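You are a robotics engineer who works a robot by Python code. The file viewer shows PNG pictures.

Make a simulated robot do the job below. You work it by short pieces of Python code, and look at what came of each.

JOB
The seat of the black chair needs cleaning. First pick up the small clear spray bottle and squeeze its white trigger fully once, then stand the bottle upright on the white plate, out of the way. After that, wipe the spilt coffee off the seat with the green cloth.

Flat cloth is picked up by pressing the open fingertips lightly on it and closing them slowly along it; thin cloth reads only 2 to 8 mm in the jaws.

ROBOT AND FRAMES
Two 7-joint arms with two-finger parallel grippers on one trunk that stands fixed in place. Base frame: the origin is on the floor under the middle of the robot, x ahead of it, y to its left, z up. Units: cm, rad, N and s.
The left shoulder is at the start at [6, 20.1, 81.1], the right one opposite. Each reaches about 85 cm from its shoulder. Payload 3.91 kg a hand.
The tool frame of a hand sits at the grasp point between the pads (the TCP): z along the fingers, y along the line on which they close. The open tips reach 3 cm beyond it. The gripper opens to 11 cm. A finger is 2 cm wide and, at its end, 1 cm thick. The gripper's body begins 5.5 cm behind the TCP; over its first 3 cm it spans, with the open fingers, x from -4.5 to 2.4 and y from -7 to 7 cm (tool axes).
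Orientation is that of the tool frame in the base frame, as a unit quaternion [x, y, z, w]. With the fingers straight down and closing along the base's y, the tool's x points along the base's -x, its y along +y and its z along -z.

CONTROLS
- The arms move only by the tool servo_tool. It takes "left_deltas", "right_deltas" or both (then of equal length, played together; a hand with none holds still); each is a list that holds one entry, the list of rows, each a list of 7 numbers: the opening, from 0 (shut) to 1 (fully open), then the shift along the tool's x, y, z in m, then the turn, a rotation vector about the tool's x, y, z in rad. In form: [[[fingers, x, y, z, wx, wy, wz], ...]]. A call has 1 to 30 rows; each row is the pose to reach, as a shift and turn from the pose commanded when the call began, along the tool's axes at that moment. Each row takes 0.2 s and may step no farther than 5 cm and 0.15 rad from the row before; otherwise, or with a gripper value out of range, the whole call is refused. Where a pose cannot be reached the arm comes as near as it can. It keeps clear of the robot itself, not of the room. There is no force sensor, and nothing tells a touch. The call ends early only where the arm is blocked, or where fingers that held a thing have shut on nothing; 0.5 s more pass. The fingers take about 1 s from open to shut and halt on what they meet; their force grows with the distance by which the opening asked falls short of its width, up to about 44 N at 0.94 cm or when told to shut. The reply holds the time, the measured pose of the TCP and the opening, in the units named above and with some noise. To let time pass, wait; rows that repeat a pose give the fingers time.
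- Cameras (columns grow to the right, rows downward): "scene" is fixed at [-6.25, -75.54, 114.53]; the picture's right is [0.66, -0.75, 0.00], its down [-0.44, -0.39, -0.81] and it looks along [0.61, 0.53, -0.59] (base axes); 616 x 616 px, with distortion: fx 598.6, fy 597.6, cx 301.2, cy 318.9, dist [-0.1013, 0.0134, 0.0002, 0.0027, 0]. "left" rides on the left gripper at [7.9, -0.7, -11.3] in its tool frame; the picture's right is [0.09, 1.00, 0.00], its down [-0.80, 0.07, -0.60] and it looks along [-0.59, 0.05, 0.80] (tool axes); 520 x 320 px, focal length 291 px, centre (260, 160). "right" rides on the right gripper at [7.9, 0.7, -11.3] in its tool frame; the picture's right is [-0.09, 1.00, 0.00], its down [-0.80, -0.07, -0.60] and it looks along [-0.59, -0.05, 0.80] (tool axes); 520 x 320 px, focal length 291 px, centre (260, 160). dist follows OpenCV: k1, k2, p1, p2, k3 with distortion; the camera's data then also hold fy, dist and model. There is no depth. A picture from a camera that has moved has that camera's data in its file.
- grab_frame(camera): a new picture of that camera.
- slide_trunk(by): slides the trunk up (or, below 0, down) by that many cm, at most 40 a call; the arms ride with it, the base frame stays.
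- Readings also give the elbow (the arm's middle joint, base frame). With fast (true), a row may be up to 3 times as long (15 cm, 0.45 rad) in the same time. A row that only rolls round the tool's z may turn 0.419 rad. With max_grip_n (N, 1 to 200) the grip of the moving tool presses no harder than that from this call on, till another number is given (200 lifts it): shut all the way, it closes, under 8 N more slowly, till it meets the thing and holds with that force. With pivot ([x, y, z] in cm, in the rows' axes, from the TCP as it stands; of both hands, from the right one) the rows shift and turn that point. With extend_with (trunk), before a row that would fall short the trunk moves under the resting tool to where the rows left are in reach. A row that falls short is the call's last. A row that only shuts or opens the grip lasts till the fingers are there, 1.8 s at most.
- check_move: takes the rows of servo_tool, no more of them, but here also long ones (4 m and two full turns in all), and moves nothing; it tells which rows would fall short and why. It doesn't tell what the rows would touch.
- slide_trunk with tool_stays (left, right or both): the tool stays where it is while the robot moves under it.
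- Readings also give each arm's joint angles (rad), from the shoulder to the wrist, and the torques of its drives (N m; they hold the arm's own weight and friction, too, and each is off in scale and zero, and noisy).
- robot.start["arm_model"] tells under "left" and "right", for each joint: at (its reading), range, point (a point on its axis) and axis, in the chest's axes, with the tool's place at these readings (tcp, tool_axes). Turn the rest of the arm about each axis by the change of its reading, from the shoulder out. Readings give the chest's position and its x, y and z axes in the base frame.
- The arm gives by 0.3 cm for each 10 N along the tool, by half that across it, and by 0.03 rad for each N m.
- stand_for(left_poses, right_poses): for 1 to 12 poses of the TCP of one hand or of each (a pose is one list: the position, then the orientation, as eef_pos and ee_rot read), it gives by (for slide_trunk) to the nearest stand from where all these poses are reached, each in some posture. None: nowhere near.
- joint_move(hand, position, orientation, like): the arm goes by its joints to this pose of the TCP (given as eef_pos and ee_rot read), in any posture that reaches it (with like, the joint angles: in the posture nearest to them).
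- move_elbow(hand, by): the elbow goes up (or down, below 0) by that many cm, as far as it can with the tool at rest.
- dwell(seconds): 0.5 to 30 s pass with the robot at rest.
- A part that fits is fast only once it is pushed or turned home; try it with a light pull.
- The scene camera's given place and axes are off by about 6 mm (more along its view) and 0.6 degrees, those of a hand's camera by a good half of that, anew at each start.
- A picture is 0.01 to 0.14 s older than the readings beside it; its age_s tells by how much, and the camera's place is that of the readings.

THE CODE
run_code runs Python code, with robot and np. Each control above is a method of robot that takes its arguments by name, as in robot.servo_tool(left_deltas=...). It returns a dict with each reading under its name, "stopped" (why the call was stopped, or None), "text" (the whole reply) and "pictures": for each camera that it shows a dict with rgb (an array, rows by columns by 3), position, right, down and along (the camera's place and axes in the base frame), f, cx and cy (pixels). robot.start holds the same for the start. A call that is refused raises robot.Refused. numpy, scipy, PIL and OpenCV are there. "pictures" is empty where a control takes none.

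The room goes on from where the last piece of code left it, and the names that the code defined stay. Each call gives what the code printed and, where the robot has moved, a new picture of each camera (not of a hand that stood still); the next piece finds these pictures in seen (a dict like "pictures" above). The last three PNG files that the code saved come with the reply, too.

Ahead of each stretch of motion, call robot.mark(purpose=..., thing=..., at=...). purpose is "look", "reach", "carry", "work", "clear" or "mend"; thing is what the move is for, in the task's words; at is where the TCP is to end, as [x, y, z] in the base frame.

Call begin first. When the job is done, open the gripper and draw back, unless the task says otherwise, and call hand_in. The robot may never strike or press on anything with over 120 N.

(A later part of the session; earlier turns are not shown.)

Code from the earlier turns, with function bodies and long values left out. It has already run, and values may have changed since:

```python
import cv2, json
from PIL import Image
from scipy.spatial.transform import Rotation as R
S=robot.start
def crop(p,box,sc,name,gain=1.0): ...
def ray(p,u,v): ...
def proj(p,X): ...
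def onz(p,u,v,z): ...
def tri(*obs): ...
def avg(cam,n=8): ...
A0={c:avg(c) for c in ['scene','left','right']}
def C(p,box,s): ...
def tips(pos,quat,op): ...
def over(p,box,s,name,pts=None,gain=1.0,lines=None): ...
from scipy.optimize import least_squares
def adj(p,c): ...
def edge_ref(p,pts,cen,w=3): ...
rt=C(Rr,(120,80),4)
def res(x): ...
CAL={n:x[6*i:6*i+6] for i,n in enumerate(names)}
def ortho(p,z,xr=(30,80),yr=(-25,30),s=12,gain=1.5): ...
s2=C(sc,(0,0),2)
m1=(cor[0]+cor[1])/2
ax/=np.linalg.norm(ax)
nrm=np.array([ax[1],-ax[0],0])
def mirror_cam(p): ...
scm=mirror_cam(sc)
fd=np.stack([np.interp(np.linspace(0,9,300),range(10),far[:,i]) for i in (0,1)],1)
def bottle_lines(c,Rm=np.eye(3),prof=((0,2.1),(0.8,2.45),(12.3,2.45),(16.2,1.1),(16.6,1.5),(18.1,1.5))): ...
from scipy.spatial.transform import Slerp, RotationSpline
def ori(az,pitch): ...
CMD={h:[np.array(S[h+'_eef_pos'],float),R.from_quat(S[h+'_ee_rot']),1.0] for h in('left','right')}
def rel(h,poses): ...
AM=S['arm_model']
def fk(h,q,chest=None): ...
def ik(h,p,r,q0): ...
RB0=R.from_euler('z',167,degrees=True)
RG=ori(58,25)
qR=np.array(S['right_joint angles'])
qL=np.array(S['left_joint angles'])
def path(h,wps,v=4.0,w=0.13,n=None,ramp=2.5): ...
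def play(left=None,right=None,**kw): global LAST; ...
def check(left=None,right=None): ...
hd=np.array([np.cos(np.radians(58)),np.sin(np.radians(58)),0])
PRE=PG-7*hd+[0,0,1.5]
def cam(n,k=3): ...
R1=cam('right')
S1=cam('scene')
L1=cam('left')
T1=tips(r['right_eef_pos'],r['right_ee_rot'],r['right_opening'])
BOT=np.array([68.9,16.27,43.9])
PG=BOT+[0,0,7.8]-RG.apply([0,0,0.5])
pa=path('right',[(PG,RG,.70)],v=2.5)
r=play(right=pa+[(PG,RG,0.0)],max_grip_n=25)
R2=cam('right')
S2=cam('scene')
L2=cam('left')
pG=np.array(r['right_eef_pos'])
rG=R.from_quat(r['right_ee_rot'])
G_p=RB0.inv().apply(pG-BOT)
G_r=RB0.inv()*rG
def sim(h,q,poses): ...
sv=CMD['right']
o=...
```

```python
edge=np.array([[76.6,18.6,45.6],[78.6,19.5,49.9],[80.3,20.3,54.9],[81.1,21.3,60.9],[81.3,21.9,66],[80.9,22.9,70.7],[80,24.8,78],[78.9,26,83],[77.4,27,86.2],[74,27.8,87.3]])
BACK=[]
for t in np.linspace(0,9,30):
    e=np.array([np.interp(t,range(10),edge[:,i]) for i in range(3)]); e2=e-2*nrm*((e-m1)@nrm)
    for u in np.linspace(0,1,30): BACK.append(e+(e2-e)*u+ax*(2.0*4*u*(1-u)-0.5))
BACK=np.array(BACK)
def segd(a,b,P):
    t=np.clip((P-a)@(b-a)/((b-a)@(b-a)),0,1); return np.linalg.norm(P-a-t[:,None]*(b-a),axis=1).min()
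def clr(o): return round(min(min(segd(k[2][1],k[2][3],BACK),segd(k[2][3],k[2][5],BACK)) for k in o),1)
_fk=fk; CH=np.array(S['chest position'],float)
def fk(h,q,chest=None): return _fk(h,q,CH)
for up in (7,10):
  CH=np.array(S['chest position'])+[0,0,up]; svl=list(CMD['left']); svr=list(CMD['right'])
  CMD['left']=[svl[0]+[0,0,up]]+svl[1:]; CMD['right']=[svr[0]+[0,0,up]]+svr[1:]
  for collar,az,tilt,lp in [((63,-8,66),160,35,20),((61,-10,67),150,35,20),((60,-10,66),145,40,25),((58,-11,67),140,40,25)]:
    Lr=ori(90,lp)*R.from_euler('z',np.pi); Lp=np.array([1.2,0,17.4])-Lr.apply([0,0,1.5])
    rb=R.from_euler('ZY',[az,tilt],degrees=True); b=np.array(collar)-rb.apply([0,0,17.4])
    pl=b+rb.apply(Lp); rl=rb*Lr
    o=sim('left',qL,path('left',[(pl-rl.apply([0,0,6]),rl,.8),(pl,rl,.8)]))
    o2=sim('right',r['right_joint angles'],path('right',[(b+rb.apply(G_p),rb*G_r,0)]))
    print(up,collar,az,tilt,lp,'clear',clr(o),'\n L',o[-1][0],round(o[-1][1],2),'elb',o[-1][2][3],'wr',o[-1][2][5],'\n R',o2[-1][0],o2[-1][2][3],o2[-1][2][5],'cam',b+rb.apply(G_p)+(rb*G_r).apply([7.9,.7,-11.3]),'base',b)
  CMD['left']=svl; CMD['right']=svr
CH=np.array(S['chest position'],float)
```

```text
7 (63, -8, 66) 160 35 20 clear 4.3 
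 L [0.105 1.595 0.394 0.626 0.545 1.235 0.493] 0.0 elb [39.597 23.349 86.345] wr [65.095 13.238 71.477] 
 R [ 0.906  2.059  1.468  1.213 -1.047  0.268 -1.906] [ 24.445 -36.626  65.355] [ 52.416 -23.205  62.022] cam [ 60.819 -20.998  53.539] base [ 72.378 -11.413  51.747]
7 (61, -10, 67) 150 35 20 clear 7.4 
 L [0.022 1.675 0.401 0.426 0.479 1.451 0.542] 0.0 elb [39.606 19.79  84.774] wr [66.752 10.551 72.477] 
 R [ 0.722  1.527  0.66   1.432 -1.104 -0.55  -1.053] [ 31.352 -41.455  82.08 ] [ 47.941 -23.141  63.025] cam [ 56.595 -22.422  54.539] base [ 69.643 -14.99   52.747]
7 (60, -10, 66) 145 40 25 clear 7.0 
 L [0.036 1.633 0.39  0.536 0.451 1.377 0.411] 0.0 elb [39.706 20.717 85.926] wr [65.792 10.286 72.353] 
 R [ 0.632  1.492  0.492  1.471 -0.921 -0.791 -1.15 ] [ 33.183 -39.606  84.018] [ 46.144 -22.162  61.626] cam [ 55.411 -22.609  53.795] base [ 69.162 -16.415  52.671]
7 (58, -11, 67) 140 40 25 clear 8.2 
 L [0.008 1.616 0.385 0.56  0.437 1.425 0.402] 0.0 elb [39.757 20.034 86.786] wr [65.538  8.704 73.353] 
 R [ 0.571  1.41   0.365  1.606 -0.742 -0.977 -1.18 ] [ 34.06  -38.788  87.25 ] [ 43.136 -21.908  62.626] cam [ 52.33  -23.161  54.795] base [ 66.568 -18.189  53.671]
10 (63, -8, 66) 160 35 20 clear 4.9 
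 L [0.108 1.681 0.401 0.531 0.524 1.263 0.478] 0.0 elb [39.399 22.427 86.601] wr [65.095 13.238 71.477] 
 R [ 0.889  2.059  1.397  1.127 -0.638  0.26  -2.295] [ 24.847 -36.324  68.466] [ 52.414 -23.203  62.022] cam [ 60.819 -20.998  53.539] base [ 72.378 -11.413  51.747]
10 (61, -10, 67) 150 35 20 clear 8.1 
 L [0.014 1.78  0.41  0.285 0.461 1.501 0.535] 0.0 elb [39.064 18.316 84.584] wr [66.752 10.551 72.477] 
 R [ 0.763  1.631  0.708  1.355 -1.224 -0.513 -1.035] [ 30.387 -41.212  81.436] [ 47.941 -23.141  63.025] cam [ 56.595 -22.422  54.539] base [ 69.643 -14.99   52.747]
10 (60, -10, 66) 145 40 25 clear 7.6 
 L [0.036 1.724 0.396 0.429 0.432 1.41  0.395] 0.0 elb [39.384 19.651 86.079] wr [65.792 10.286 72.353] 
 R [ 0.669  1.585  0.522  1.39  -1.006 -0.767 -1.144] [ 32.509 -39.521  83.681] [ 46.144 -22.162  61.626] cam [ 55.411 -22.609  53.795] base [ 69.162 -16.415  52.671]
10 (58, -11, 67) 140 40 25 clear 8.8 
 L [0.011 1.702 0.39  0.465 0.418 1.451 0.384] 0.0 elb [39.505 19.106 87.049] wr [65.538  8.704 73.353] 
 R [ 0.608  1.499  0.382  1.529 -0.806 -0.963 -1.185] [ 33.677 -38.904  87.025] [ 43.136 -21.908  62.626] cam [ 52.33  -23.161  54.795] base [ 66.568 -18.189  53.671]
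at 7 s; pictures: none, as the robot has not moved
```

```python
Lr=ori(90,20)*R.from_euler('z',np.pi); Lp=np.array([1.3,0,17.4])-Lr.apply([0,0,1.5])
rb=R.from_euler('ZY',[143,44],degrees=True); b=np.array([59.5,-11,64.5])-rb.apply([0,0,17.4])
pl=b+rb.apply(Lp); rl=rb*Lr; plpre=pl-rl.apply([0,0,6])
def ik_el(h,p,r_,q0,el):
    lo,hi=np.array(AM[h]['range']).T
    def e(q):
        a,b_,pts=fk(h,q); return np.r_[a-p,30*(b_*r_.inv()).as_rotvec(),0.02*(pts[3]-el)]
    f=least_squares(e,q0,bounds=(lo,hi)); return f.x,np.linalg.norm(f.fun[:6]),fk(h,f.x)[2]
qpre,e,pts=ik_el('left',plpre,rl,np.array([0,1.3,0,.7,.8,1.3,.4]),np.array([38,14,90])); print(qpre,e,pts[3],pts[5])
o=[(0,0,fk('left',qL+(qpre-qL)*t)[2]) for t in np.linspace(0,1,12)]; print('clear',clr(o)); print([fk('left',qL+(qpre-qL)*t)[0].round().tolist() for t in np.linspace(0,1,9)])
PS=b+rb.apply(G_p); RS=rb*G_r
pa=path('right',[(PG+[-.4,-1.5,3],RG,0),(PS,RS,0)],v=3.2,w=.11)
o2=sim('right',r['right_joint angles'],pa)
for (p,r_,_),k in zip(pa,o2):
    rb_=r_*G_r.inv(); b_=p-rb_.apply(G_p)
    print(k[0],'elb',k[2][3].round(),'wr',k[2][5].round(),'base',b_.round(),'noz',(b_+rb_.apply([3,0,22])).round(),'cam',(p+r_.apply([7.9,.7,-11.3])).round())
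c=check(right=pa)
if e<.1 and clr(o)>11 and 'every row' in c['text'] and min(k[2][5][2] for k in o2)>57:
    robot.mark(purpose='carry',thing='small clear spray bottle',at=list(map(float,PS)))
    r=play(right=pa)
```

```text
[-0.097  1.655 -0.584  0.266  1.469  1.81   0.384] 0.019120729177549492 [39.515 16.255 79.774] [69.257 14.58  70.495]
clear 8.9
[[51.0, 16.0, 80.0], [53.0, 14.0, 77.0], [55.0, 12.0, 75.0], [57.0, 10.0, 73.0], [59.0, 7.0, 71.0], [61.0, 5.0, 70.0], [62.0, 2.0, 68.0], [63.0, -1.0, 67.0], [62.0, -4.0, 65.0]]
[ 0.175  1.865  1.132  0.825 -0.925  0.252 -0.921] elb [ 38. -22.  70.] wr [59. -0. 62.] base [69. 16. 45.] noz [66. 16. 67.] cam [61.  4. 51.]
[ 0.203  1.781  1.052  0.923 -0.925  0.212 -0.83 ] elb [ 38. -24.  72.] wr [58. -1. 64.] base [68. 15. 47.] noz [65. 15. 69.] cam [60.  3. 53.]
[ 0.199  1.643  0.818  1.068 -0.886 -0.001 -0.714] elb [ 39. -25.  77.] wr [56. -3. 64.] base [69. 12. 48.] noz [64. 14. 69.] cam [60.  1. 53.]
[ 0.164  1.52   0.607  1.193 -0.748 -0.205 -0.723] elb [ 39. -26.  81.] wr [55. -4. 64.] base [69.  9. 48.] noz [62. 12. 69.] cam [59. -1. 53.]
[ 0.156  1.441  0.487  1.302 -0.639 -0.368 -0.798] elb [ 39. -26.  84.] wr [53. -6. 64.] base [69.  6. 49.] noz [61. 10. 69.] cam [58. -4. 54.]
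[ 0.173  1.39   0.421  1.391 -0.585 -0.498 -0.872] elb [ 39. -27.  85.] wr [51. -8. 64.] base [69.  2. 50.] noz [60.  8. 69.] cam [58. -6. 54.]
[ 0.205  1.356  0.38   1.461 -0.569 -0.606 -0.931] elb [ 38. -29.  86.] wr [ 50. -11.  63.] base [69. -1. 50.] noz [59.  5. 69.] cam [57. -9. 54.]
[ 0.245  1.33   0.35   1.515 -0.578 -0.699 -0.977] elb [ 38. -30.  86.] wr [ 49. -13.  63.] base [69. -4. 50.] noz [58.  3. 68.] cam [ 57. -12.  53.]
[ 0.289  1.31   0.324  1.556 -0.602 -0.781 -1.011] elb [ 37. -32.  86.] wr [ 48. -15.  62.] base [69. -8. 51.] noz [57.  0. 68.] cam [ 56. -15.  53.]
[ 0.336  1.295  0.301  1.586 -0.636 -0.853 -1.035] elb [ 37. -33.  86.] wr [ 47. -18.  61.] base [ 69. -11.  51.] noz [56. -2. 67.] cam [ 56. -18.  53.]
[ 0.384  1.282  0.278  1.604 -0.678 -0.917 -1.051] elb [ 36. -35.  86.] wr [ 46. -20.  61.] base [ 69. -14.  52.] noz [56. -5. 66.] cam [ 56. -20.  53.]
[ 0.422  1.274  0.26   1.612 -0.714 -0.964 -1.057] elb [ 35. -36.  86.] wr [ 46. -22.  60.] base [ 69. -17.  52.] noz [55. -7. 66.] cam [ 55. -23.  53.]
[ 0.442  1.27   0.251  1.613 -0.733 -0.986 -1.059] elb [ 35. -36.  86.] wr [ 45. -23.  60.] base [ 69. -18.  52.] noz [55. -8. 66.] cam [ 55. -24.  53.]
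every row is in reach
at 7 s; pictures: scene
```

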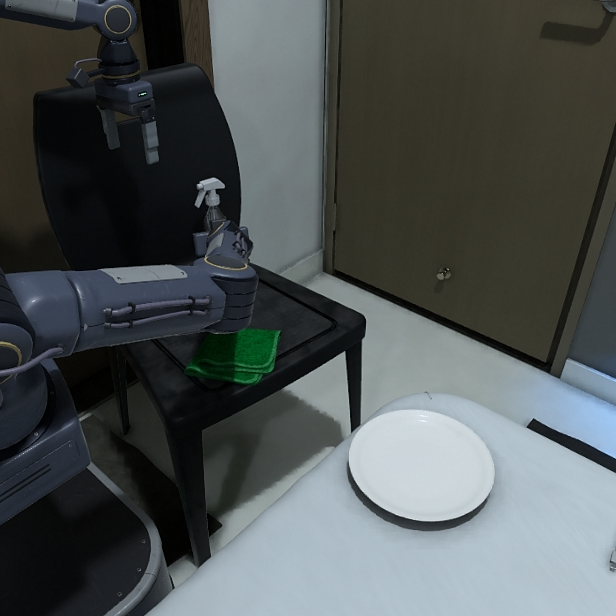

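```python
rb=R.from_euler('ZY',[142,45],degrees=True); b=np.array([57.5,-14,64.5])-rb.apply([0,0,17.4])
pl=b+rb.apply(Lp); rl=rb*Lr; plpre=pl-rl.apply([0,0,5.5])
qpre,e,pts=ik_el('left',plpre,rl,np.array([0,1.3,0,.7,.8,1.3,.4]),np.array([38,16,92])); print(qpre,e,pts[3],pts[5])
o=[(0,0,fk('left',qL+(qpre-qL)*t)[2]) for t in np.linspace(0,1,12)]; print('clear',clr(o))
PS=b+rb.apply(G_p); RS=rb*G_r
pa=path('right',[(PG+[-.4,-1.5,3],RG,0),(PS,RS,0)],v=3.2,w=.11)
o2=sim('right',r['right_joint angles'],pa); print(o2[-1], PS+RS.apply([7.9,.7,-11.3]))
c=check(right=pa)
if e<.1 and clr(o)>11 and 'every row' in c['text'] and min(k[2][5][2] for k in o2)>57:
    robot.mark(purpose='carry',thing='small clear spray bottle',at=list(map(float,PS)))
    r=play(right=pa)
```

```text
[-0.152  1.568 -0.315  0.484  1.207  1.692  0.276] 0.009264445297472383 [39.396 15.51  83.161] [67.438 11.024 70.238]
clear 13.1
(array([ 0.508,  1.231,  0.228,  1.678, -0.784, -1.036, -1.057]), np.float64(5.649444318484223e-05), array([[  6.02 , -14.47 ,  66.15 ],
       [  5.993, -19.981,  81.269],
       [ 14.333, -25.513,  82.871],
       [ 33.821, -38.409,  86.607],
       [ 36.867, -34.329,  78.013],
       [ 43.34 , -25.665,  59.762],
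       [ 49.828, -23.116,  59.13 ]])) [ 53.086 -26.998  52.644]
every row is in reach
right pos [62.17, -18.35, 58.21] err [-0.178 -0.135  0.305] [ 0.005 -0.001 -0.003] open 4.91 
 elbow [34.81, -36.25, 88.01] q [0.412, 1.199, 0.112, 1.702, -0.735, -1.112, -0.981] 
 tau [-6.77, -13.91, 3.38, -1.35, -0.2, -0.95, -0.01]
stopped None t 10.7 chest [0.19, 0.13, 81.23]
at 11 s; pictures: scene, right
```

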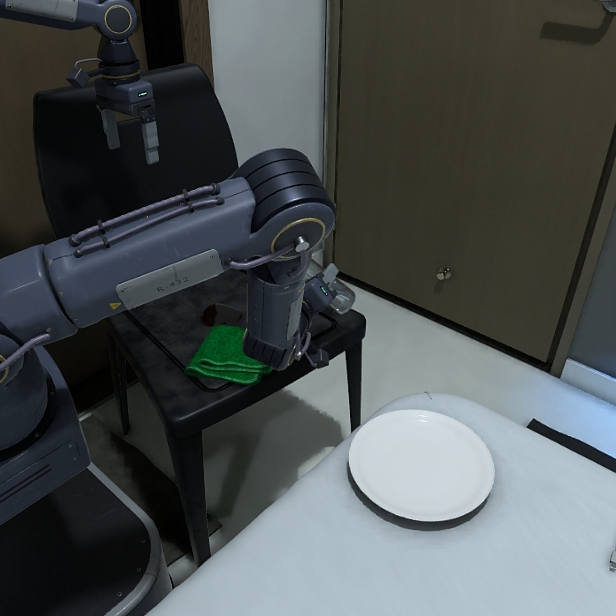

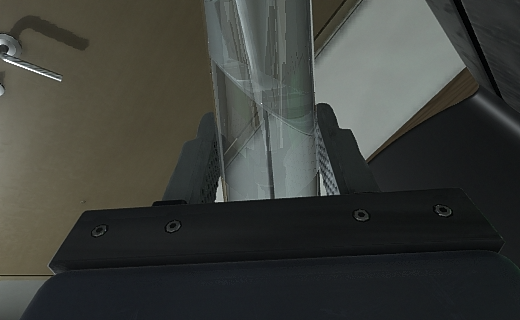

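```python
def bottle_pose(r):
    rb=R.from_quat(r['right_ee_rot'])*G_r.inv(); return np.array(r['right_eef_pos'])-rb.apply(G_p),rb
bm,rbm=bottle_pose(r)
L3=cam('left',6); S3=cam('scene'); R3=cam('right')
HP=RB0.inv().apply(np.array([[66.304,16.655,65.422],[65.253,16.298,60.77],[65.263,17.738,60.968]])-[69.185,16.1,43.9]); print(HP)
over(L3,(0,0,200,200),5,'a.png',bm+rbm.apply(HP),lines=bottle_lines(bm,rbm.as_matrix()))
over(S3,(280,240,380,340),8,'b.png',lines=bottle_lines(bm,rbm.as_matrix()),gain=1.3)
crop(L3,(0,0,520,320),2,'c.png')
```

```text
[[ 2.932  0.107 21.522]
 [ 3.876  0.692 16.87 ]
 [ 4.19  -0.714 17.068]]
at 11 s; pictures: a.png, b.png, c.png
```

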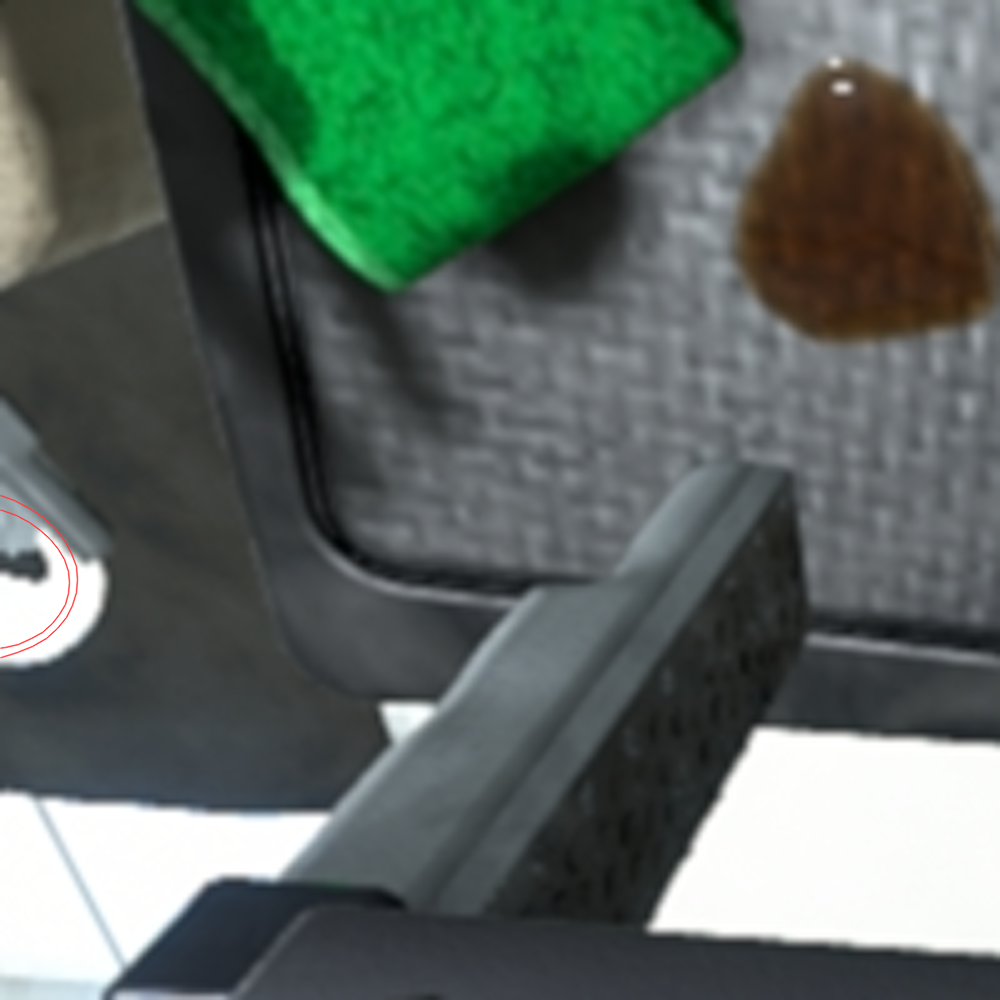

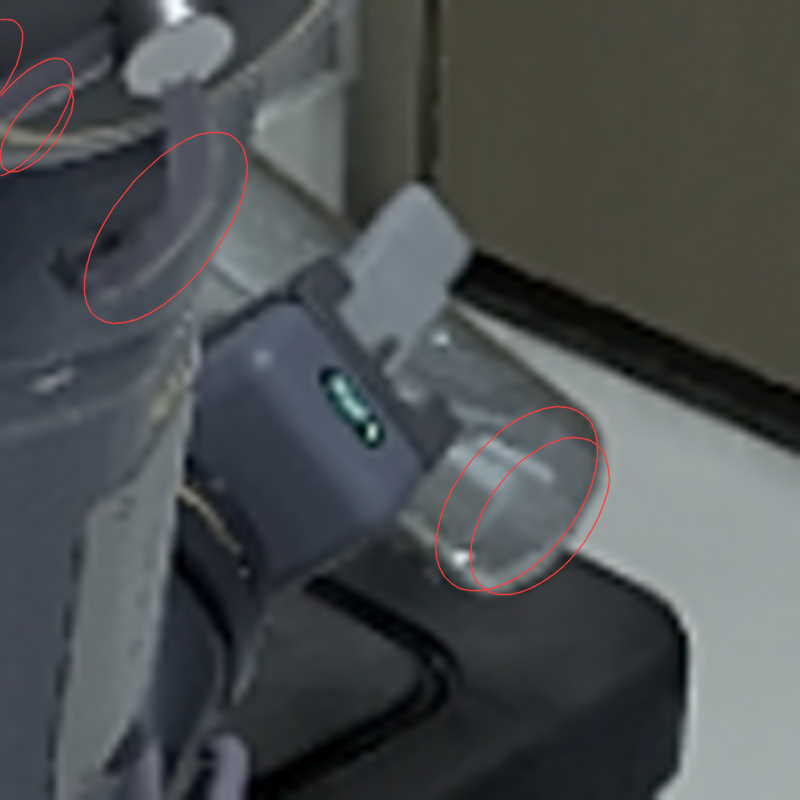

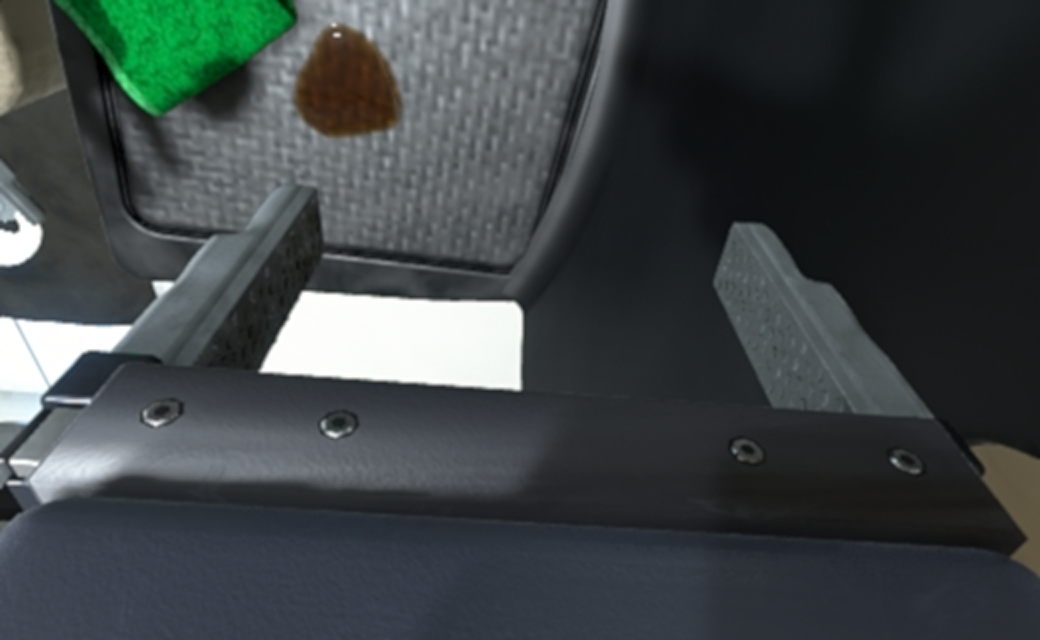

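```python
def up(p,box,s,g=1.6):
    x0,y0,x1,y1=box; c=p['rgb'][y0:y1,x0:x1]; c=(255*(c/255.)**(1/g)).astype(np.uint8); return cv2.resize(c,None,fx=s,fy=s,interpolation=cv2.INTER_CUBIC)
Image.fromarray(np.hstack([up(R2,(180,0,350,210),5,1.8),up(R3,(180,0,350,210),5,1.3)])).save('a.png')
```

```text
at 11 s; pictures: a.png
```

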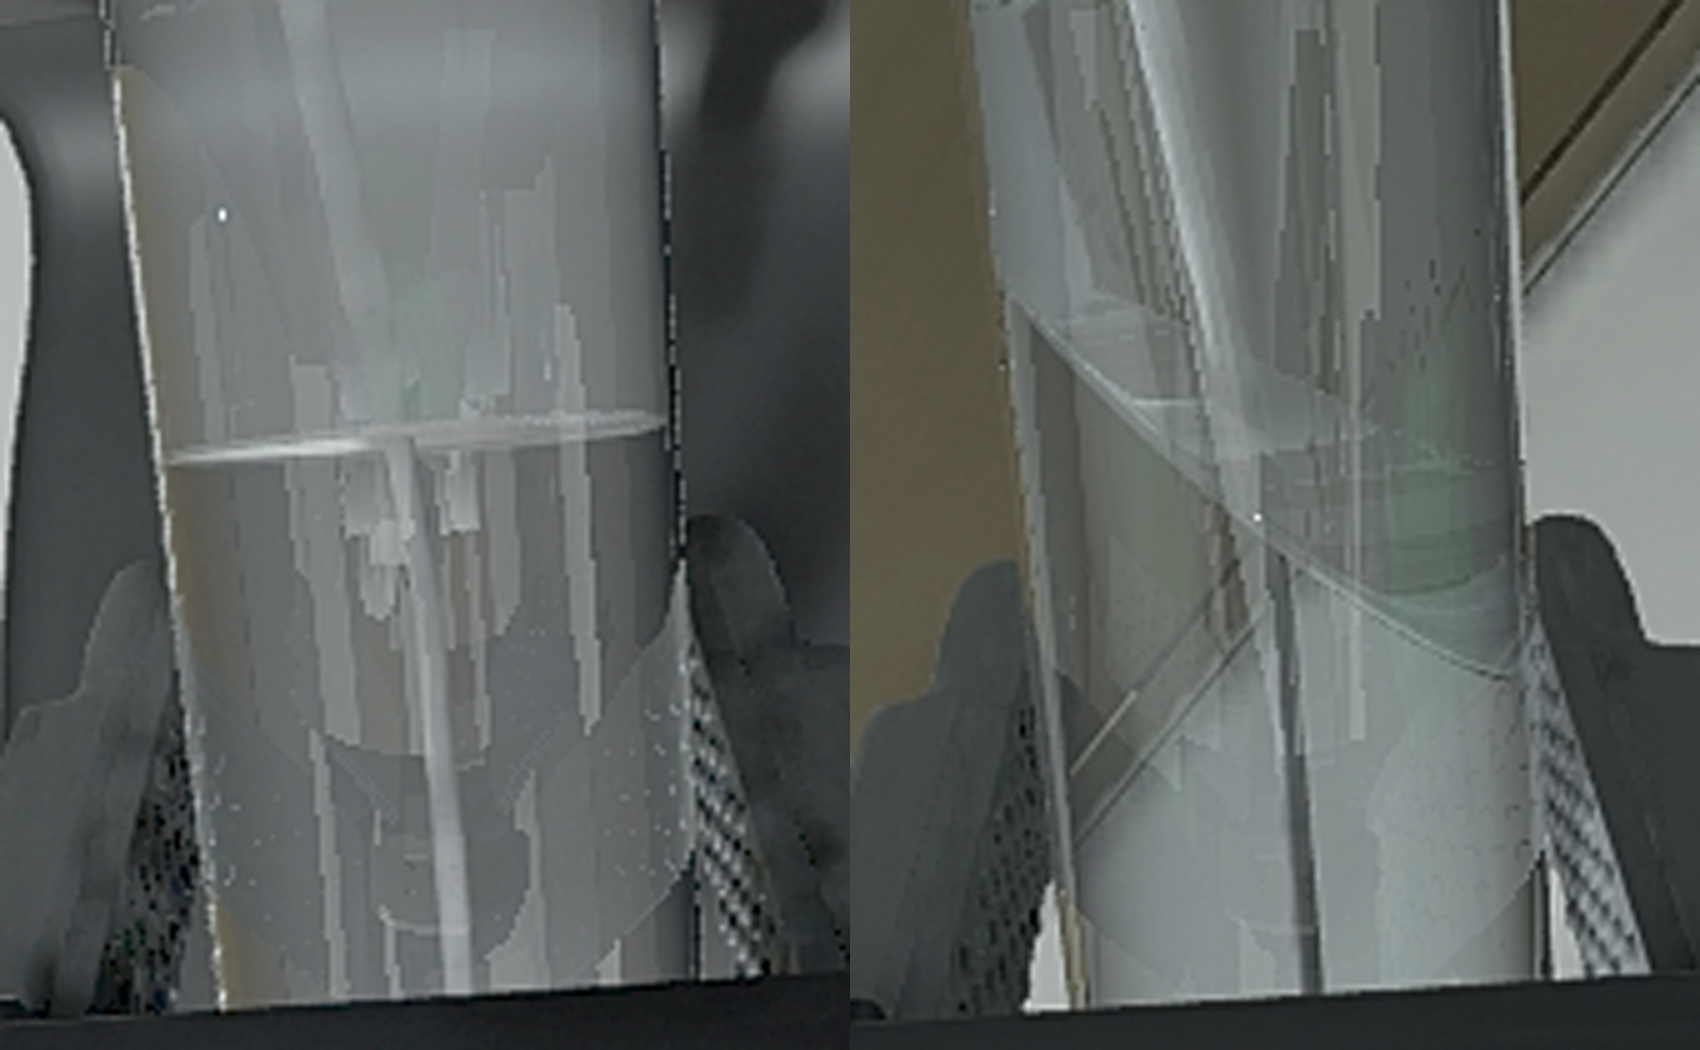

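```python
pl=bm+rbm.apply(Lp); rl=rbm*Lr; plpre=pl-rl.apply([0,0,5.5])
qpre,e,pts=ik_el('left',plpre,rl,qpre,np.array([38,16,92])); print(qpre,pts[3])
robot.mark(purpose='reach',thing='white trigger',at=list(map(float,pl)))
r=robot.joint_move(hand='left',position=list(map(float,plpre)),orientation=list(map(float,rl.as_quat())),like=list(map(float,qpre)))
print(r['text']); print(plpre,rl.as_quat())
CMD['left']=[plpre,rl,1.0]
L4=cam('left',6)
bm,rbm=bottle_pose(r)
over(L4,(130,0,400,210),5,'a.png',bm+rbm.apply(HP),lines=bottle_lines(bm,rbm.as_matrix()),gain=.7)
```

```text
[-0.159  1.554 -0.307  0.501  1.195  1.686  0.276] [39.355 15.465 83.681]
time: 13.8
left_eef_pos: [59.33, -7.38, 65.7]
left_ee_rot: [-0.136, 0.779, -0.511, -0.338]
left_opening: 11.0
left_joint angles: [-0.15, 1.522, -0.248, 0.541, 1.133, 1.663, 0.269]
left_joint torques: [-7.12, -26.33, 1.94, -8.11, 1.35, 0.6, 0.02]
left_elbow: [39.49, 15.8, 84.16]
right_eef_pos: [62.12, -18.17, 58.13]
right_ee_rot: [-0.388, 0.626, -0.124, 0.664]
right_opening: 4.91
right_joint angles: [0.408, 1.201, 0.11, 1.702, -0.733, -1.115, -0.99]
right_joint torques: [-6.1, -13.9, 3.65, -1.53, -0.26, -0.99, -0.05]
right_elbow: [34.7, -36.06, 88.22]
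trunk travel left (down, up): [-25.5, 33.5]
chest position: [0.19, -0.06, 81.15]
chest axes: [[1.0, 0.0, -0.0029], [0.0, 1.0, 0.0007], [0.0029, -0.0007, 1.0]]
[59.343 -7.373 65.635] [-0.134  0.778 -0.512 -0.339]
at 14 s; pictures: scene, left, a.png
```

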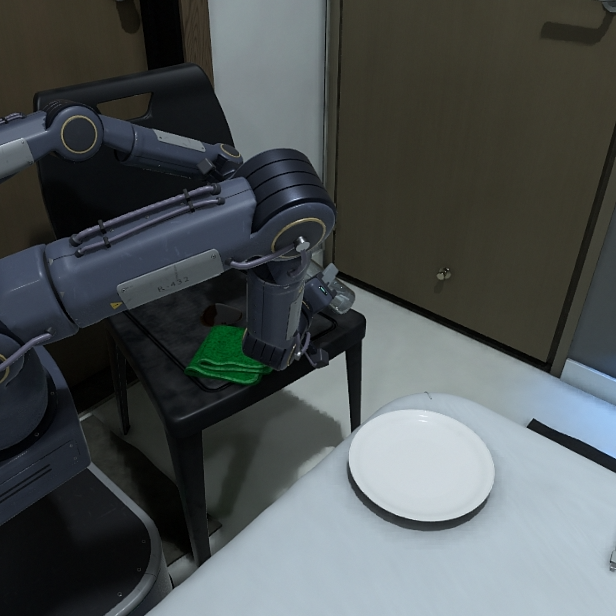

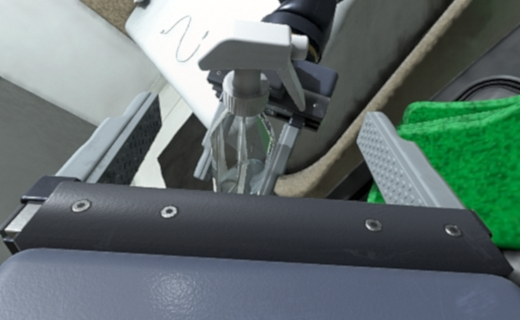

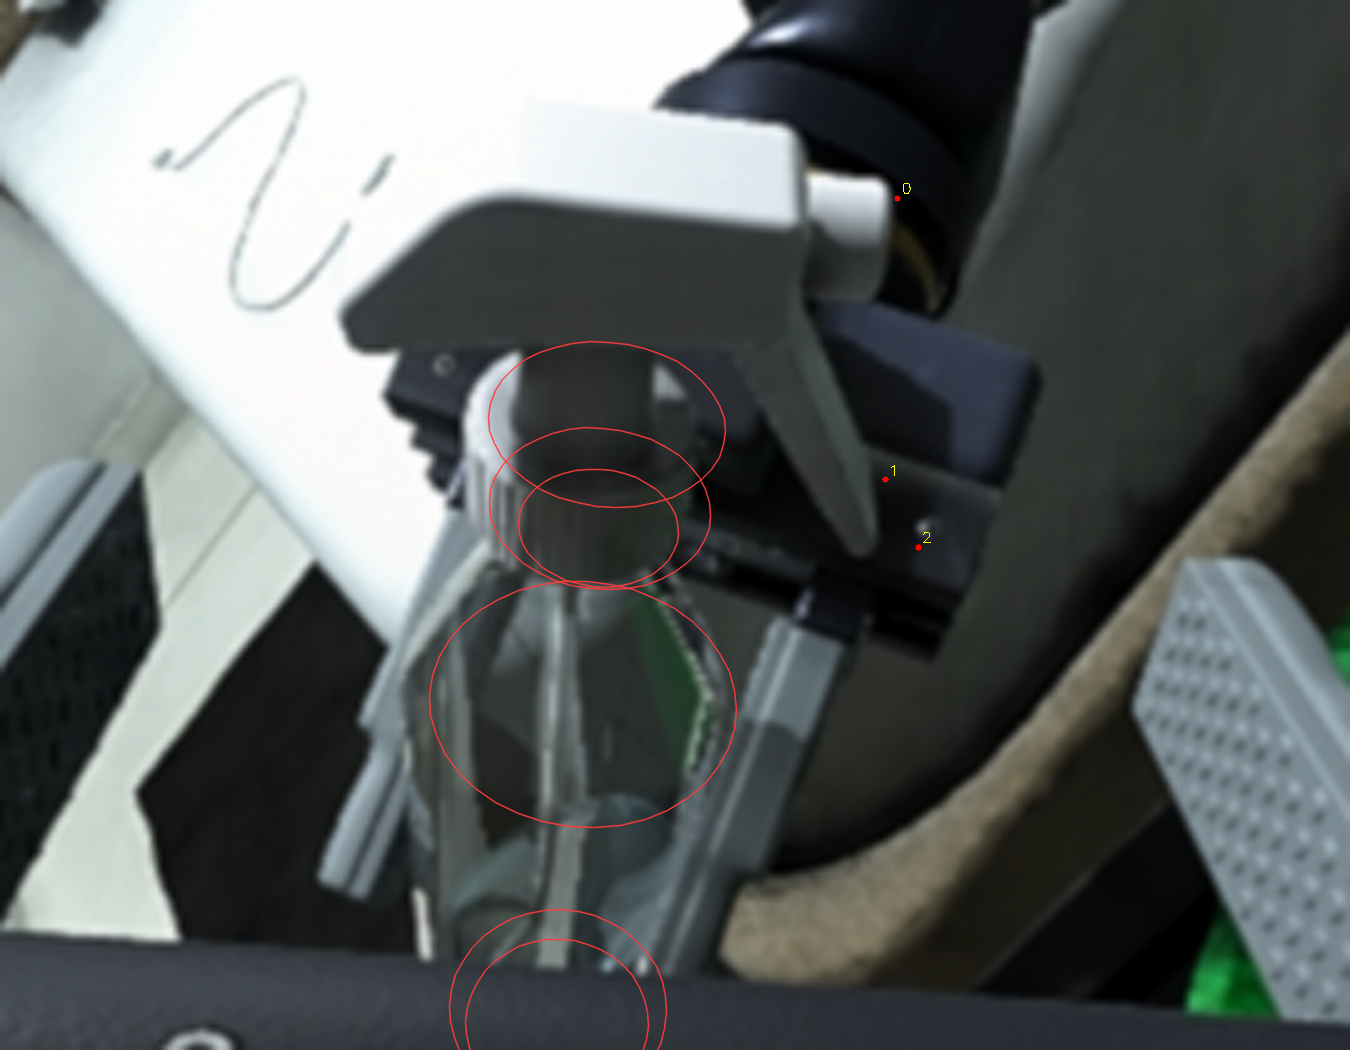

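```python
def inb(o,y):
    O,d=ray(*o); O=rbm.inv().apply(O-bm); d=rbm.inv().apply(d); return O+d*(y-O[1])/d[1]
l5=C(L4,(130,0),5)
for dy in (0,.3):
  print('dy',dy)
  for n,a,y in [('trig tip near',(864,555),-.72),('trig front near low',(875,525),-.72),('trig far tip',(876,480),.72),('trig front top near',(790,335),-.72),('trig back top',(733,352),-.72),('collar back',(466,430),0),('collar front',(700,440),0),('collar top near',(578,505),-1.5),('collar bot near',(572,592),-1.5),('tail',(342,320),-.9),('head under',(440,348),-.9),('head top near f',(795,228),-.9),('head top near b',(510,198),-.9),('head top far f',(790,128),.9),('head top far b',(530,102),.9),('noz',(886,238),0)]:
    print('  ',n,inb(l5(*a),y+dy))
T=np.vstack([tips(r['right_eef_pos'],r['right_ee_rot'],r['right_opening']),tips(r['left_eef_pos'],r['left_ee_rot'],11)])
over(L4,(130,0,400,210),5,'a.png',T,gain=1.5)
```

```text
dy 0
   trig tip near [ 3.526 -0.72  16.837]
   trig front near low [ 3.549 -0.72  17.406]
   trig far tip [ 3.767  0.72  16.818]
   trig front top near [ 1.956 -0.72  20.246]
   trig back top [ 1.353 -0.72  19.937]
   collar back [-1.791  0.    17.724]
   collar front [ 1.202  0.    17.914]
   collar top near [-0.281 -1.5   18.086]
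   collar bot near [-0.284 -1.5   16.502]
   tail [-3.033 -0.9   20.015]
   head under [-1.957 -0.9   19.754]
   head top near f [ 1.752 -0.9   21.728]
   head top near b [-1.184 -0.9   21.745]
   head top far f [ 1.738  0.9   21.708]
   head top far b [-1.121  0.9   21.697]
   noz [ 2.898  0.    21.092]
dy 0.3
   trig tip near [ 3.608 -0.42  16.522]
   trig front near low [ 3.631 -0.42  17.103]
   trig far tip [ 3.845  1.02  16.533]
   trig front top near [ 2.002 -0.42  20.007]
   trig back top [ 1.385 -0.42  19.691]
   collar back [-1.827  0.3   17.444]
   collar front [ 1.23   0.3   17.639]
   collar top near [-0.285 -1.2   17.781]
   collar bot near [-0.288 -1.2   16.16 ]
   tail [-3.099 -0.6   19.768]
   head under [-1.999 -0.6   19.502]
   head top near f [ 1.794 -0.6   21.52 ]
   head top near b [-1.208 -0.6   21.537]
   head top far f [ 1.775  1.2   21.525]
   head top far b [-1.141  1.2   21.513]
   noz [ 2.962  0.3   20.884]
at 14 s; pictures: a.png
```

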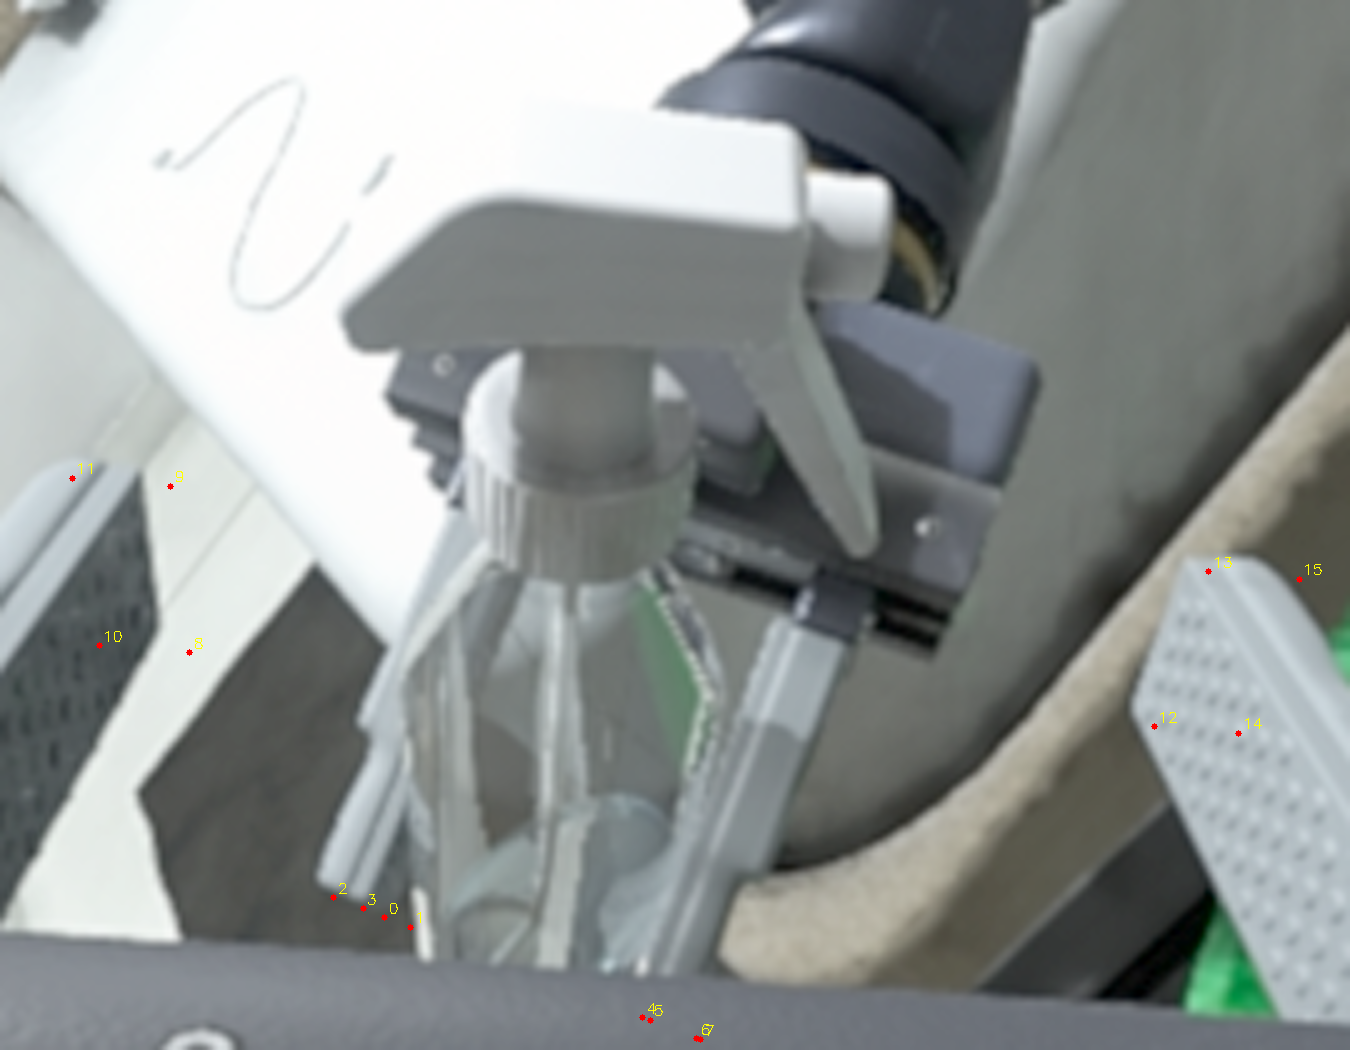

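```python
def nomcam(h):
    sg=1 if h=='left' else -1; a=np.radians(5)*sg; t=np.radians(36.4)
    rt_=np.array([np.sin(a),np.cos(a),0]); fw=np.array([-np.cos(a),np.sin(a),0])
    al=fw*np.sin(t)+[0,0,np.cos(t)]; dn=np.cross(al,rt_)
    return dict(position=np.array([7.9,-.7*sg,-11.3]),right=rt_,down=dn,along=al,f=291.2,cx=260.,cy=160.)
def tool_from_cam(h,p):
    n=nomcam(h); Mn=np.stack([n['right'],n['down'],n['along']],1); M=np.stack([p['right'],p['down'],p['along']],1)
    rr=R.from_matrix(M@Mn.T); return np.array(p['position'])-rr.apply(n['position']),rr
for h in('left','right'): 
    t=tool_from_cam(h,A0[h]); print(h,t[0],t[1].as_quat(),S[h+'_eef_pos'])
    t=tool_from_cam(h,avg(h,1)); print(h,t[0],t[1].as_quat(),r[h+'_eef_pos'],CMD[h][0],CMD[h][1].as_quat())
T0=tips([0,0,0],[0,0,0,1],11)
obsT={'left':[(l5(140,468)[1:],T0[1]),(l5(161,630)[1:],T0[0]),(l5(1186,558)[1:],T0[5]),(l5(1133,708)[1:],T0[4])],
'right':[(rt(187,143)[1:],T0[1]),(rt(992,76)[1:],T0[5]),(rt(976,203)[1:],T0[4])]}
CT={}
for h in obsT:
    f=least_squares(lambda c:np.r_[np.concatenate([(proj(adj(nomcam(h),c),X)[0]-o)/1. for o,X in obsT[h]]),c/([.22]*3+[.004]*3)],np.zeros(6)); print(h,f.x,f.fun.round(1),CAL[h]); CT[h]=f.x
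def cam_at(h,p,rr,rgb=None):
    n=adj(nomcam(h),CT[h]); n['position']=p+rr.apply(n['position'])
    for k in('right','down','along'): n[k]=rr.apply(n[k])
    n['rgb']=rgb; return n
L4b=cam_at('left',plpre,rl,L4['rgb']); l5=C(L4b,(130,0),5)
FE=[('trig tip near',(864,555),-.72),('trig far tip',(876,480),.72),('trig front top near',(790,335),-.72),('collar back',(464,420),0),('collar front',(698,430),0),('collar top near',(578,497),-1.5),('collar bot near',(572,586),-1.5),('tail',(342,320),-.9),('head under',(440,348),-.9),('noz',(886,238),0)]
for n,a,y in FE: print('  ',n,inb(l5(*a),y))
print('tcp in bottle',rbm.inv().apply(plpre-bm))
```

```text
left [51.377 16.124 79.627] [-0.001  1.     0.001  0.   ] [51.13, 16.02, 79.6]
left [59.492 -7.535 65.762] [-0.136  0.779 -0.511 -0.337] [59.33, -7.38, 65.7] [59.343 -7.373 65.635] [-0.134  0.778 -0.512 -0.339]
right [ 46.993 -24.585  81.001] [-0.001  1.    -0.     0.   ] [46.94, -24.48, 81.04]
right [ 62.111 -18.305  58.081] [-0.389  0.625 -0.123  0.665] [62.12, -18.17, 58.13] [ 62.348 -18.215  57.905] [-0.39   0.627 -0.123  0.663]
left [-0.105  0.136  0.33  -0.001 -0.    -0.002] [ 0.3 -0.3  0.3  1.1 -0.4 -1.  -0.4  0.4 -0.5  0.6  1.5 -0.3 -0.1 -0.5] [-0.158 -0.063  0.174 -0.    -0.001 -0.002]
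right [-0.337 -0.018 -0.189  0.    -0.002  0.001] [-0.5 -0.4  0.3 -0.1 -0.2  0.5 -1.5 -0.1 -0.9  0.1 -0.6  0.3] [-0.201 -0.063 -0.197 -0.001 -0.003  0.002]
   trig tip near [ 3.892 -0.72  16.571]
   trig far tip [ 4.133  0.72  16.571]
   trig front top near [ 2.314 -0.72  19.997]
   collar back [-1.49   0.    17.649]
   collar front [ 1.505 -0.    17.832]
   collar top near [ 0.047 -1.5   17.957]
   collar bot near [ 0.043 -1.5   16.35 ]
   tail [-2.721 -0.9   19.774]
   head under [-1.636 -0.9   19.51 ]
   noz [ 3.267  0.    20.855]
tcp in bottle [ 1.064 -6.462 19.754]
at 14 s; pictures: none, as the robot has not moved
```

```python
def pinch(xc): return bm+rbm.apply(np.array([xc,0,17.0])-Lr.apply([0,0,1.3]))
rl=rbm*Lr
robot.mark(purpose='reach',thing='white trigger',at=list(map(float,pinch(1.25))))
r=play(left=path('left',[(pinch(1.25),rl,6.7/11)],v=1.6))
L5=cam_at('left',np.array(r['left_eef_pos']),R.from_quat(r['left_ee_rot']),avg('left',5)['rgb'])
print(rbm.inv().apply(np.array(r['left_eef_pos'])-bm))
over(L5,(130,0,400,210),5,'a.png',bm+rbm.apply([[3.9,-.72,16.57],[4.13,.72,16.57],[3.27,0,20.85],[-2.72,-.9,19.77]]),lines=bottle_lines(bm,rbm.as_matrix(),((16.35,1.5),(17.95,1.5))),gain=1.3)
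```

```text
left pos [57.28, -12.54, 63.82] err [-0.013 -0.12  -0.036] [ 0.002  0.    -0.002] open 6.68 
 elbow [39.05, 13.24, 84.6] q [-0.22, 1.55, -0.213, 0.609, 1.143, 1.559, 0.227] 
 tau [-6.27, -26.43, 2.3, -8.58, 1.37, 0.84, 0.09]
stopped None t 15.5 chest [0.19, -0.07, 81.15]
[ 1.23  -1.118 17.374]
at 15 s; pictures: scene, left, a.png
```

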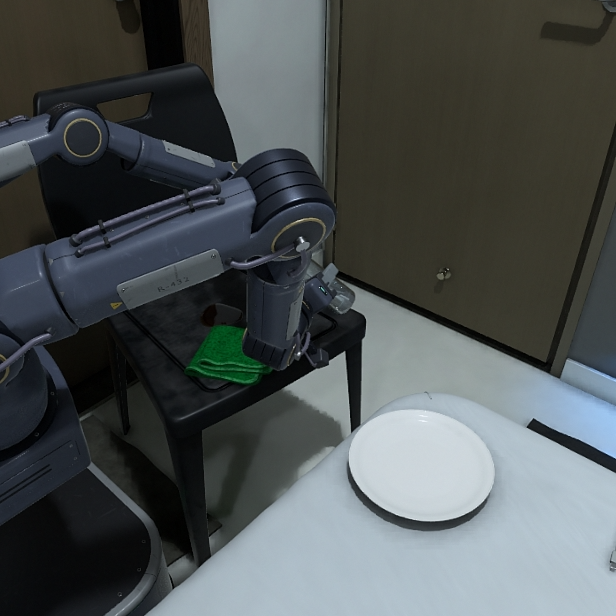

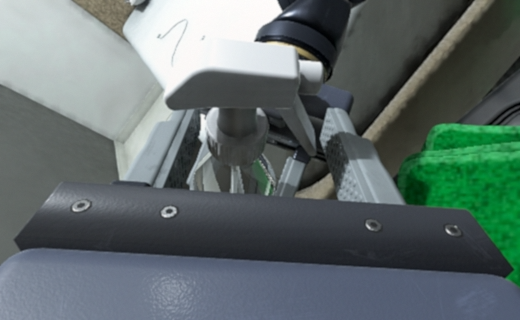

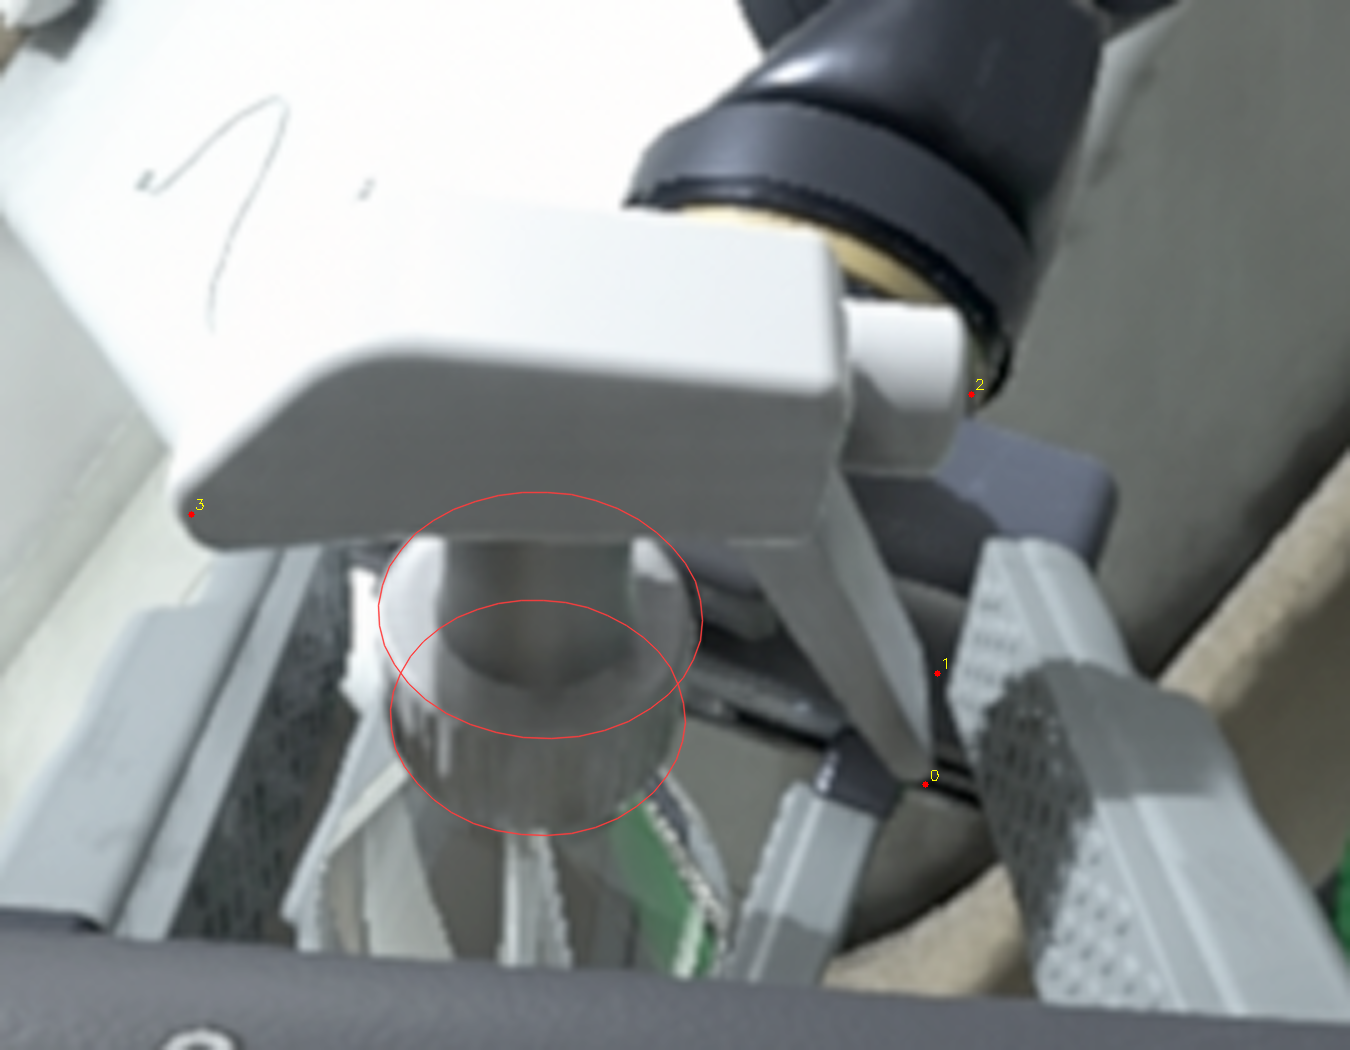

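```python
ws=[6.0,5.4,5.0,4.6,4.2,3.8,3.4,2.9,2.9]
xs=[1.23,1.2,1.15,.95,.75,.55,.45,.45,.45]
robot.mark(purpose='work',thing='white trigger',at=list(map(float,pinch(xs[-1]))))
r=play(left=[(pinch(x_),rl,w_/11) for x_,w_ in zip(xs,ws)],max_grip_n=32)
print(r['right_eef_pos'],r['right_opening'],r['right_joint torques'])
L6=cam_at('left',np.array(r['left_eef_pos']),R.from_quat(r['left_ee_rot']),avg('left',5)['rgb'])
over(L6,(130,0,400,210),5,'a.png',bm+rbm.apply([[3.9,-.72,16.57],[4.13,.72,16.57],[3.27,0,20.85],[-2.72,-.9,19.77]]),gain=1.3)
```

```text
left pos [57.74, -12.82, 64.31] err [ 0.004 -0.05  -0.114] [ 0.     0.003 -0.   ] open 3.73 
 elbow [39.06, 13.01, 83.64] q [-0.222, 1.562, -0.208, 0.565, 1.143, 1.567, 0.258] 
 tau [-6.23, -26.55, 1.64, -8.03, 1.25, 0.52, 0.06]
stopped None t 18.5 chest [0.19, -0.07, 81.15]
[62.14, -18.18, 58.11] 4.91 [-6.19, -14.54, 3.53, -1.27, -0.26, -1.15, 0.06]
at 19 s; pictures: scene, left, a.png
```

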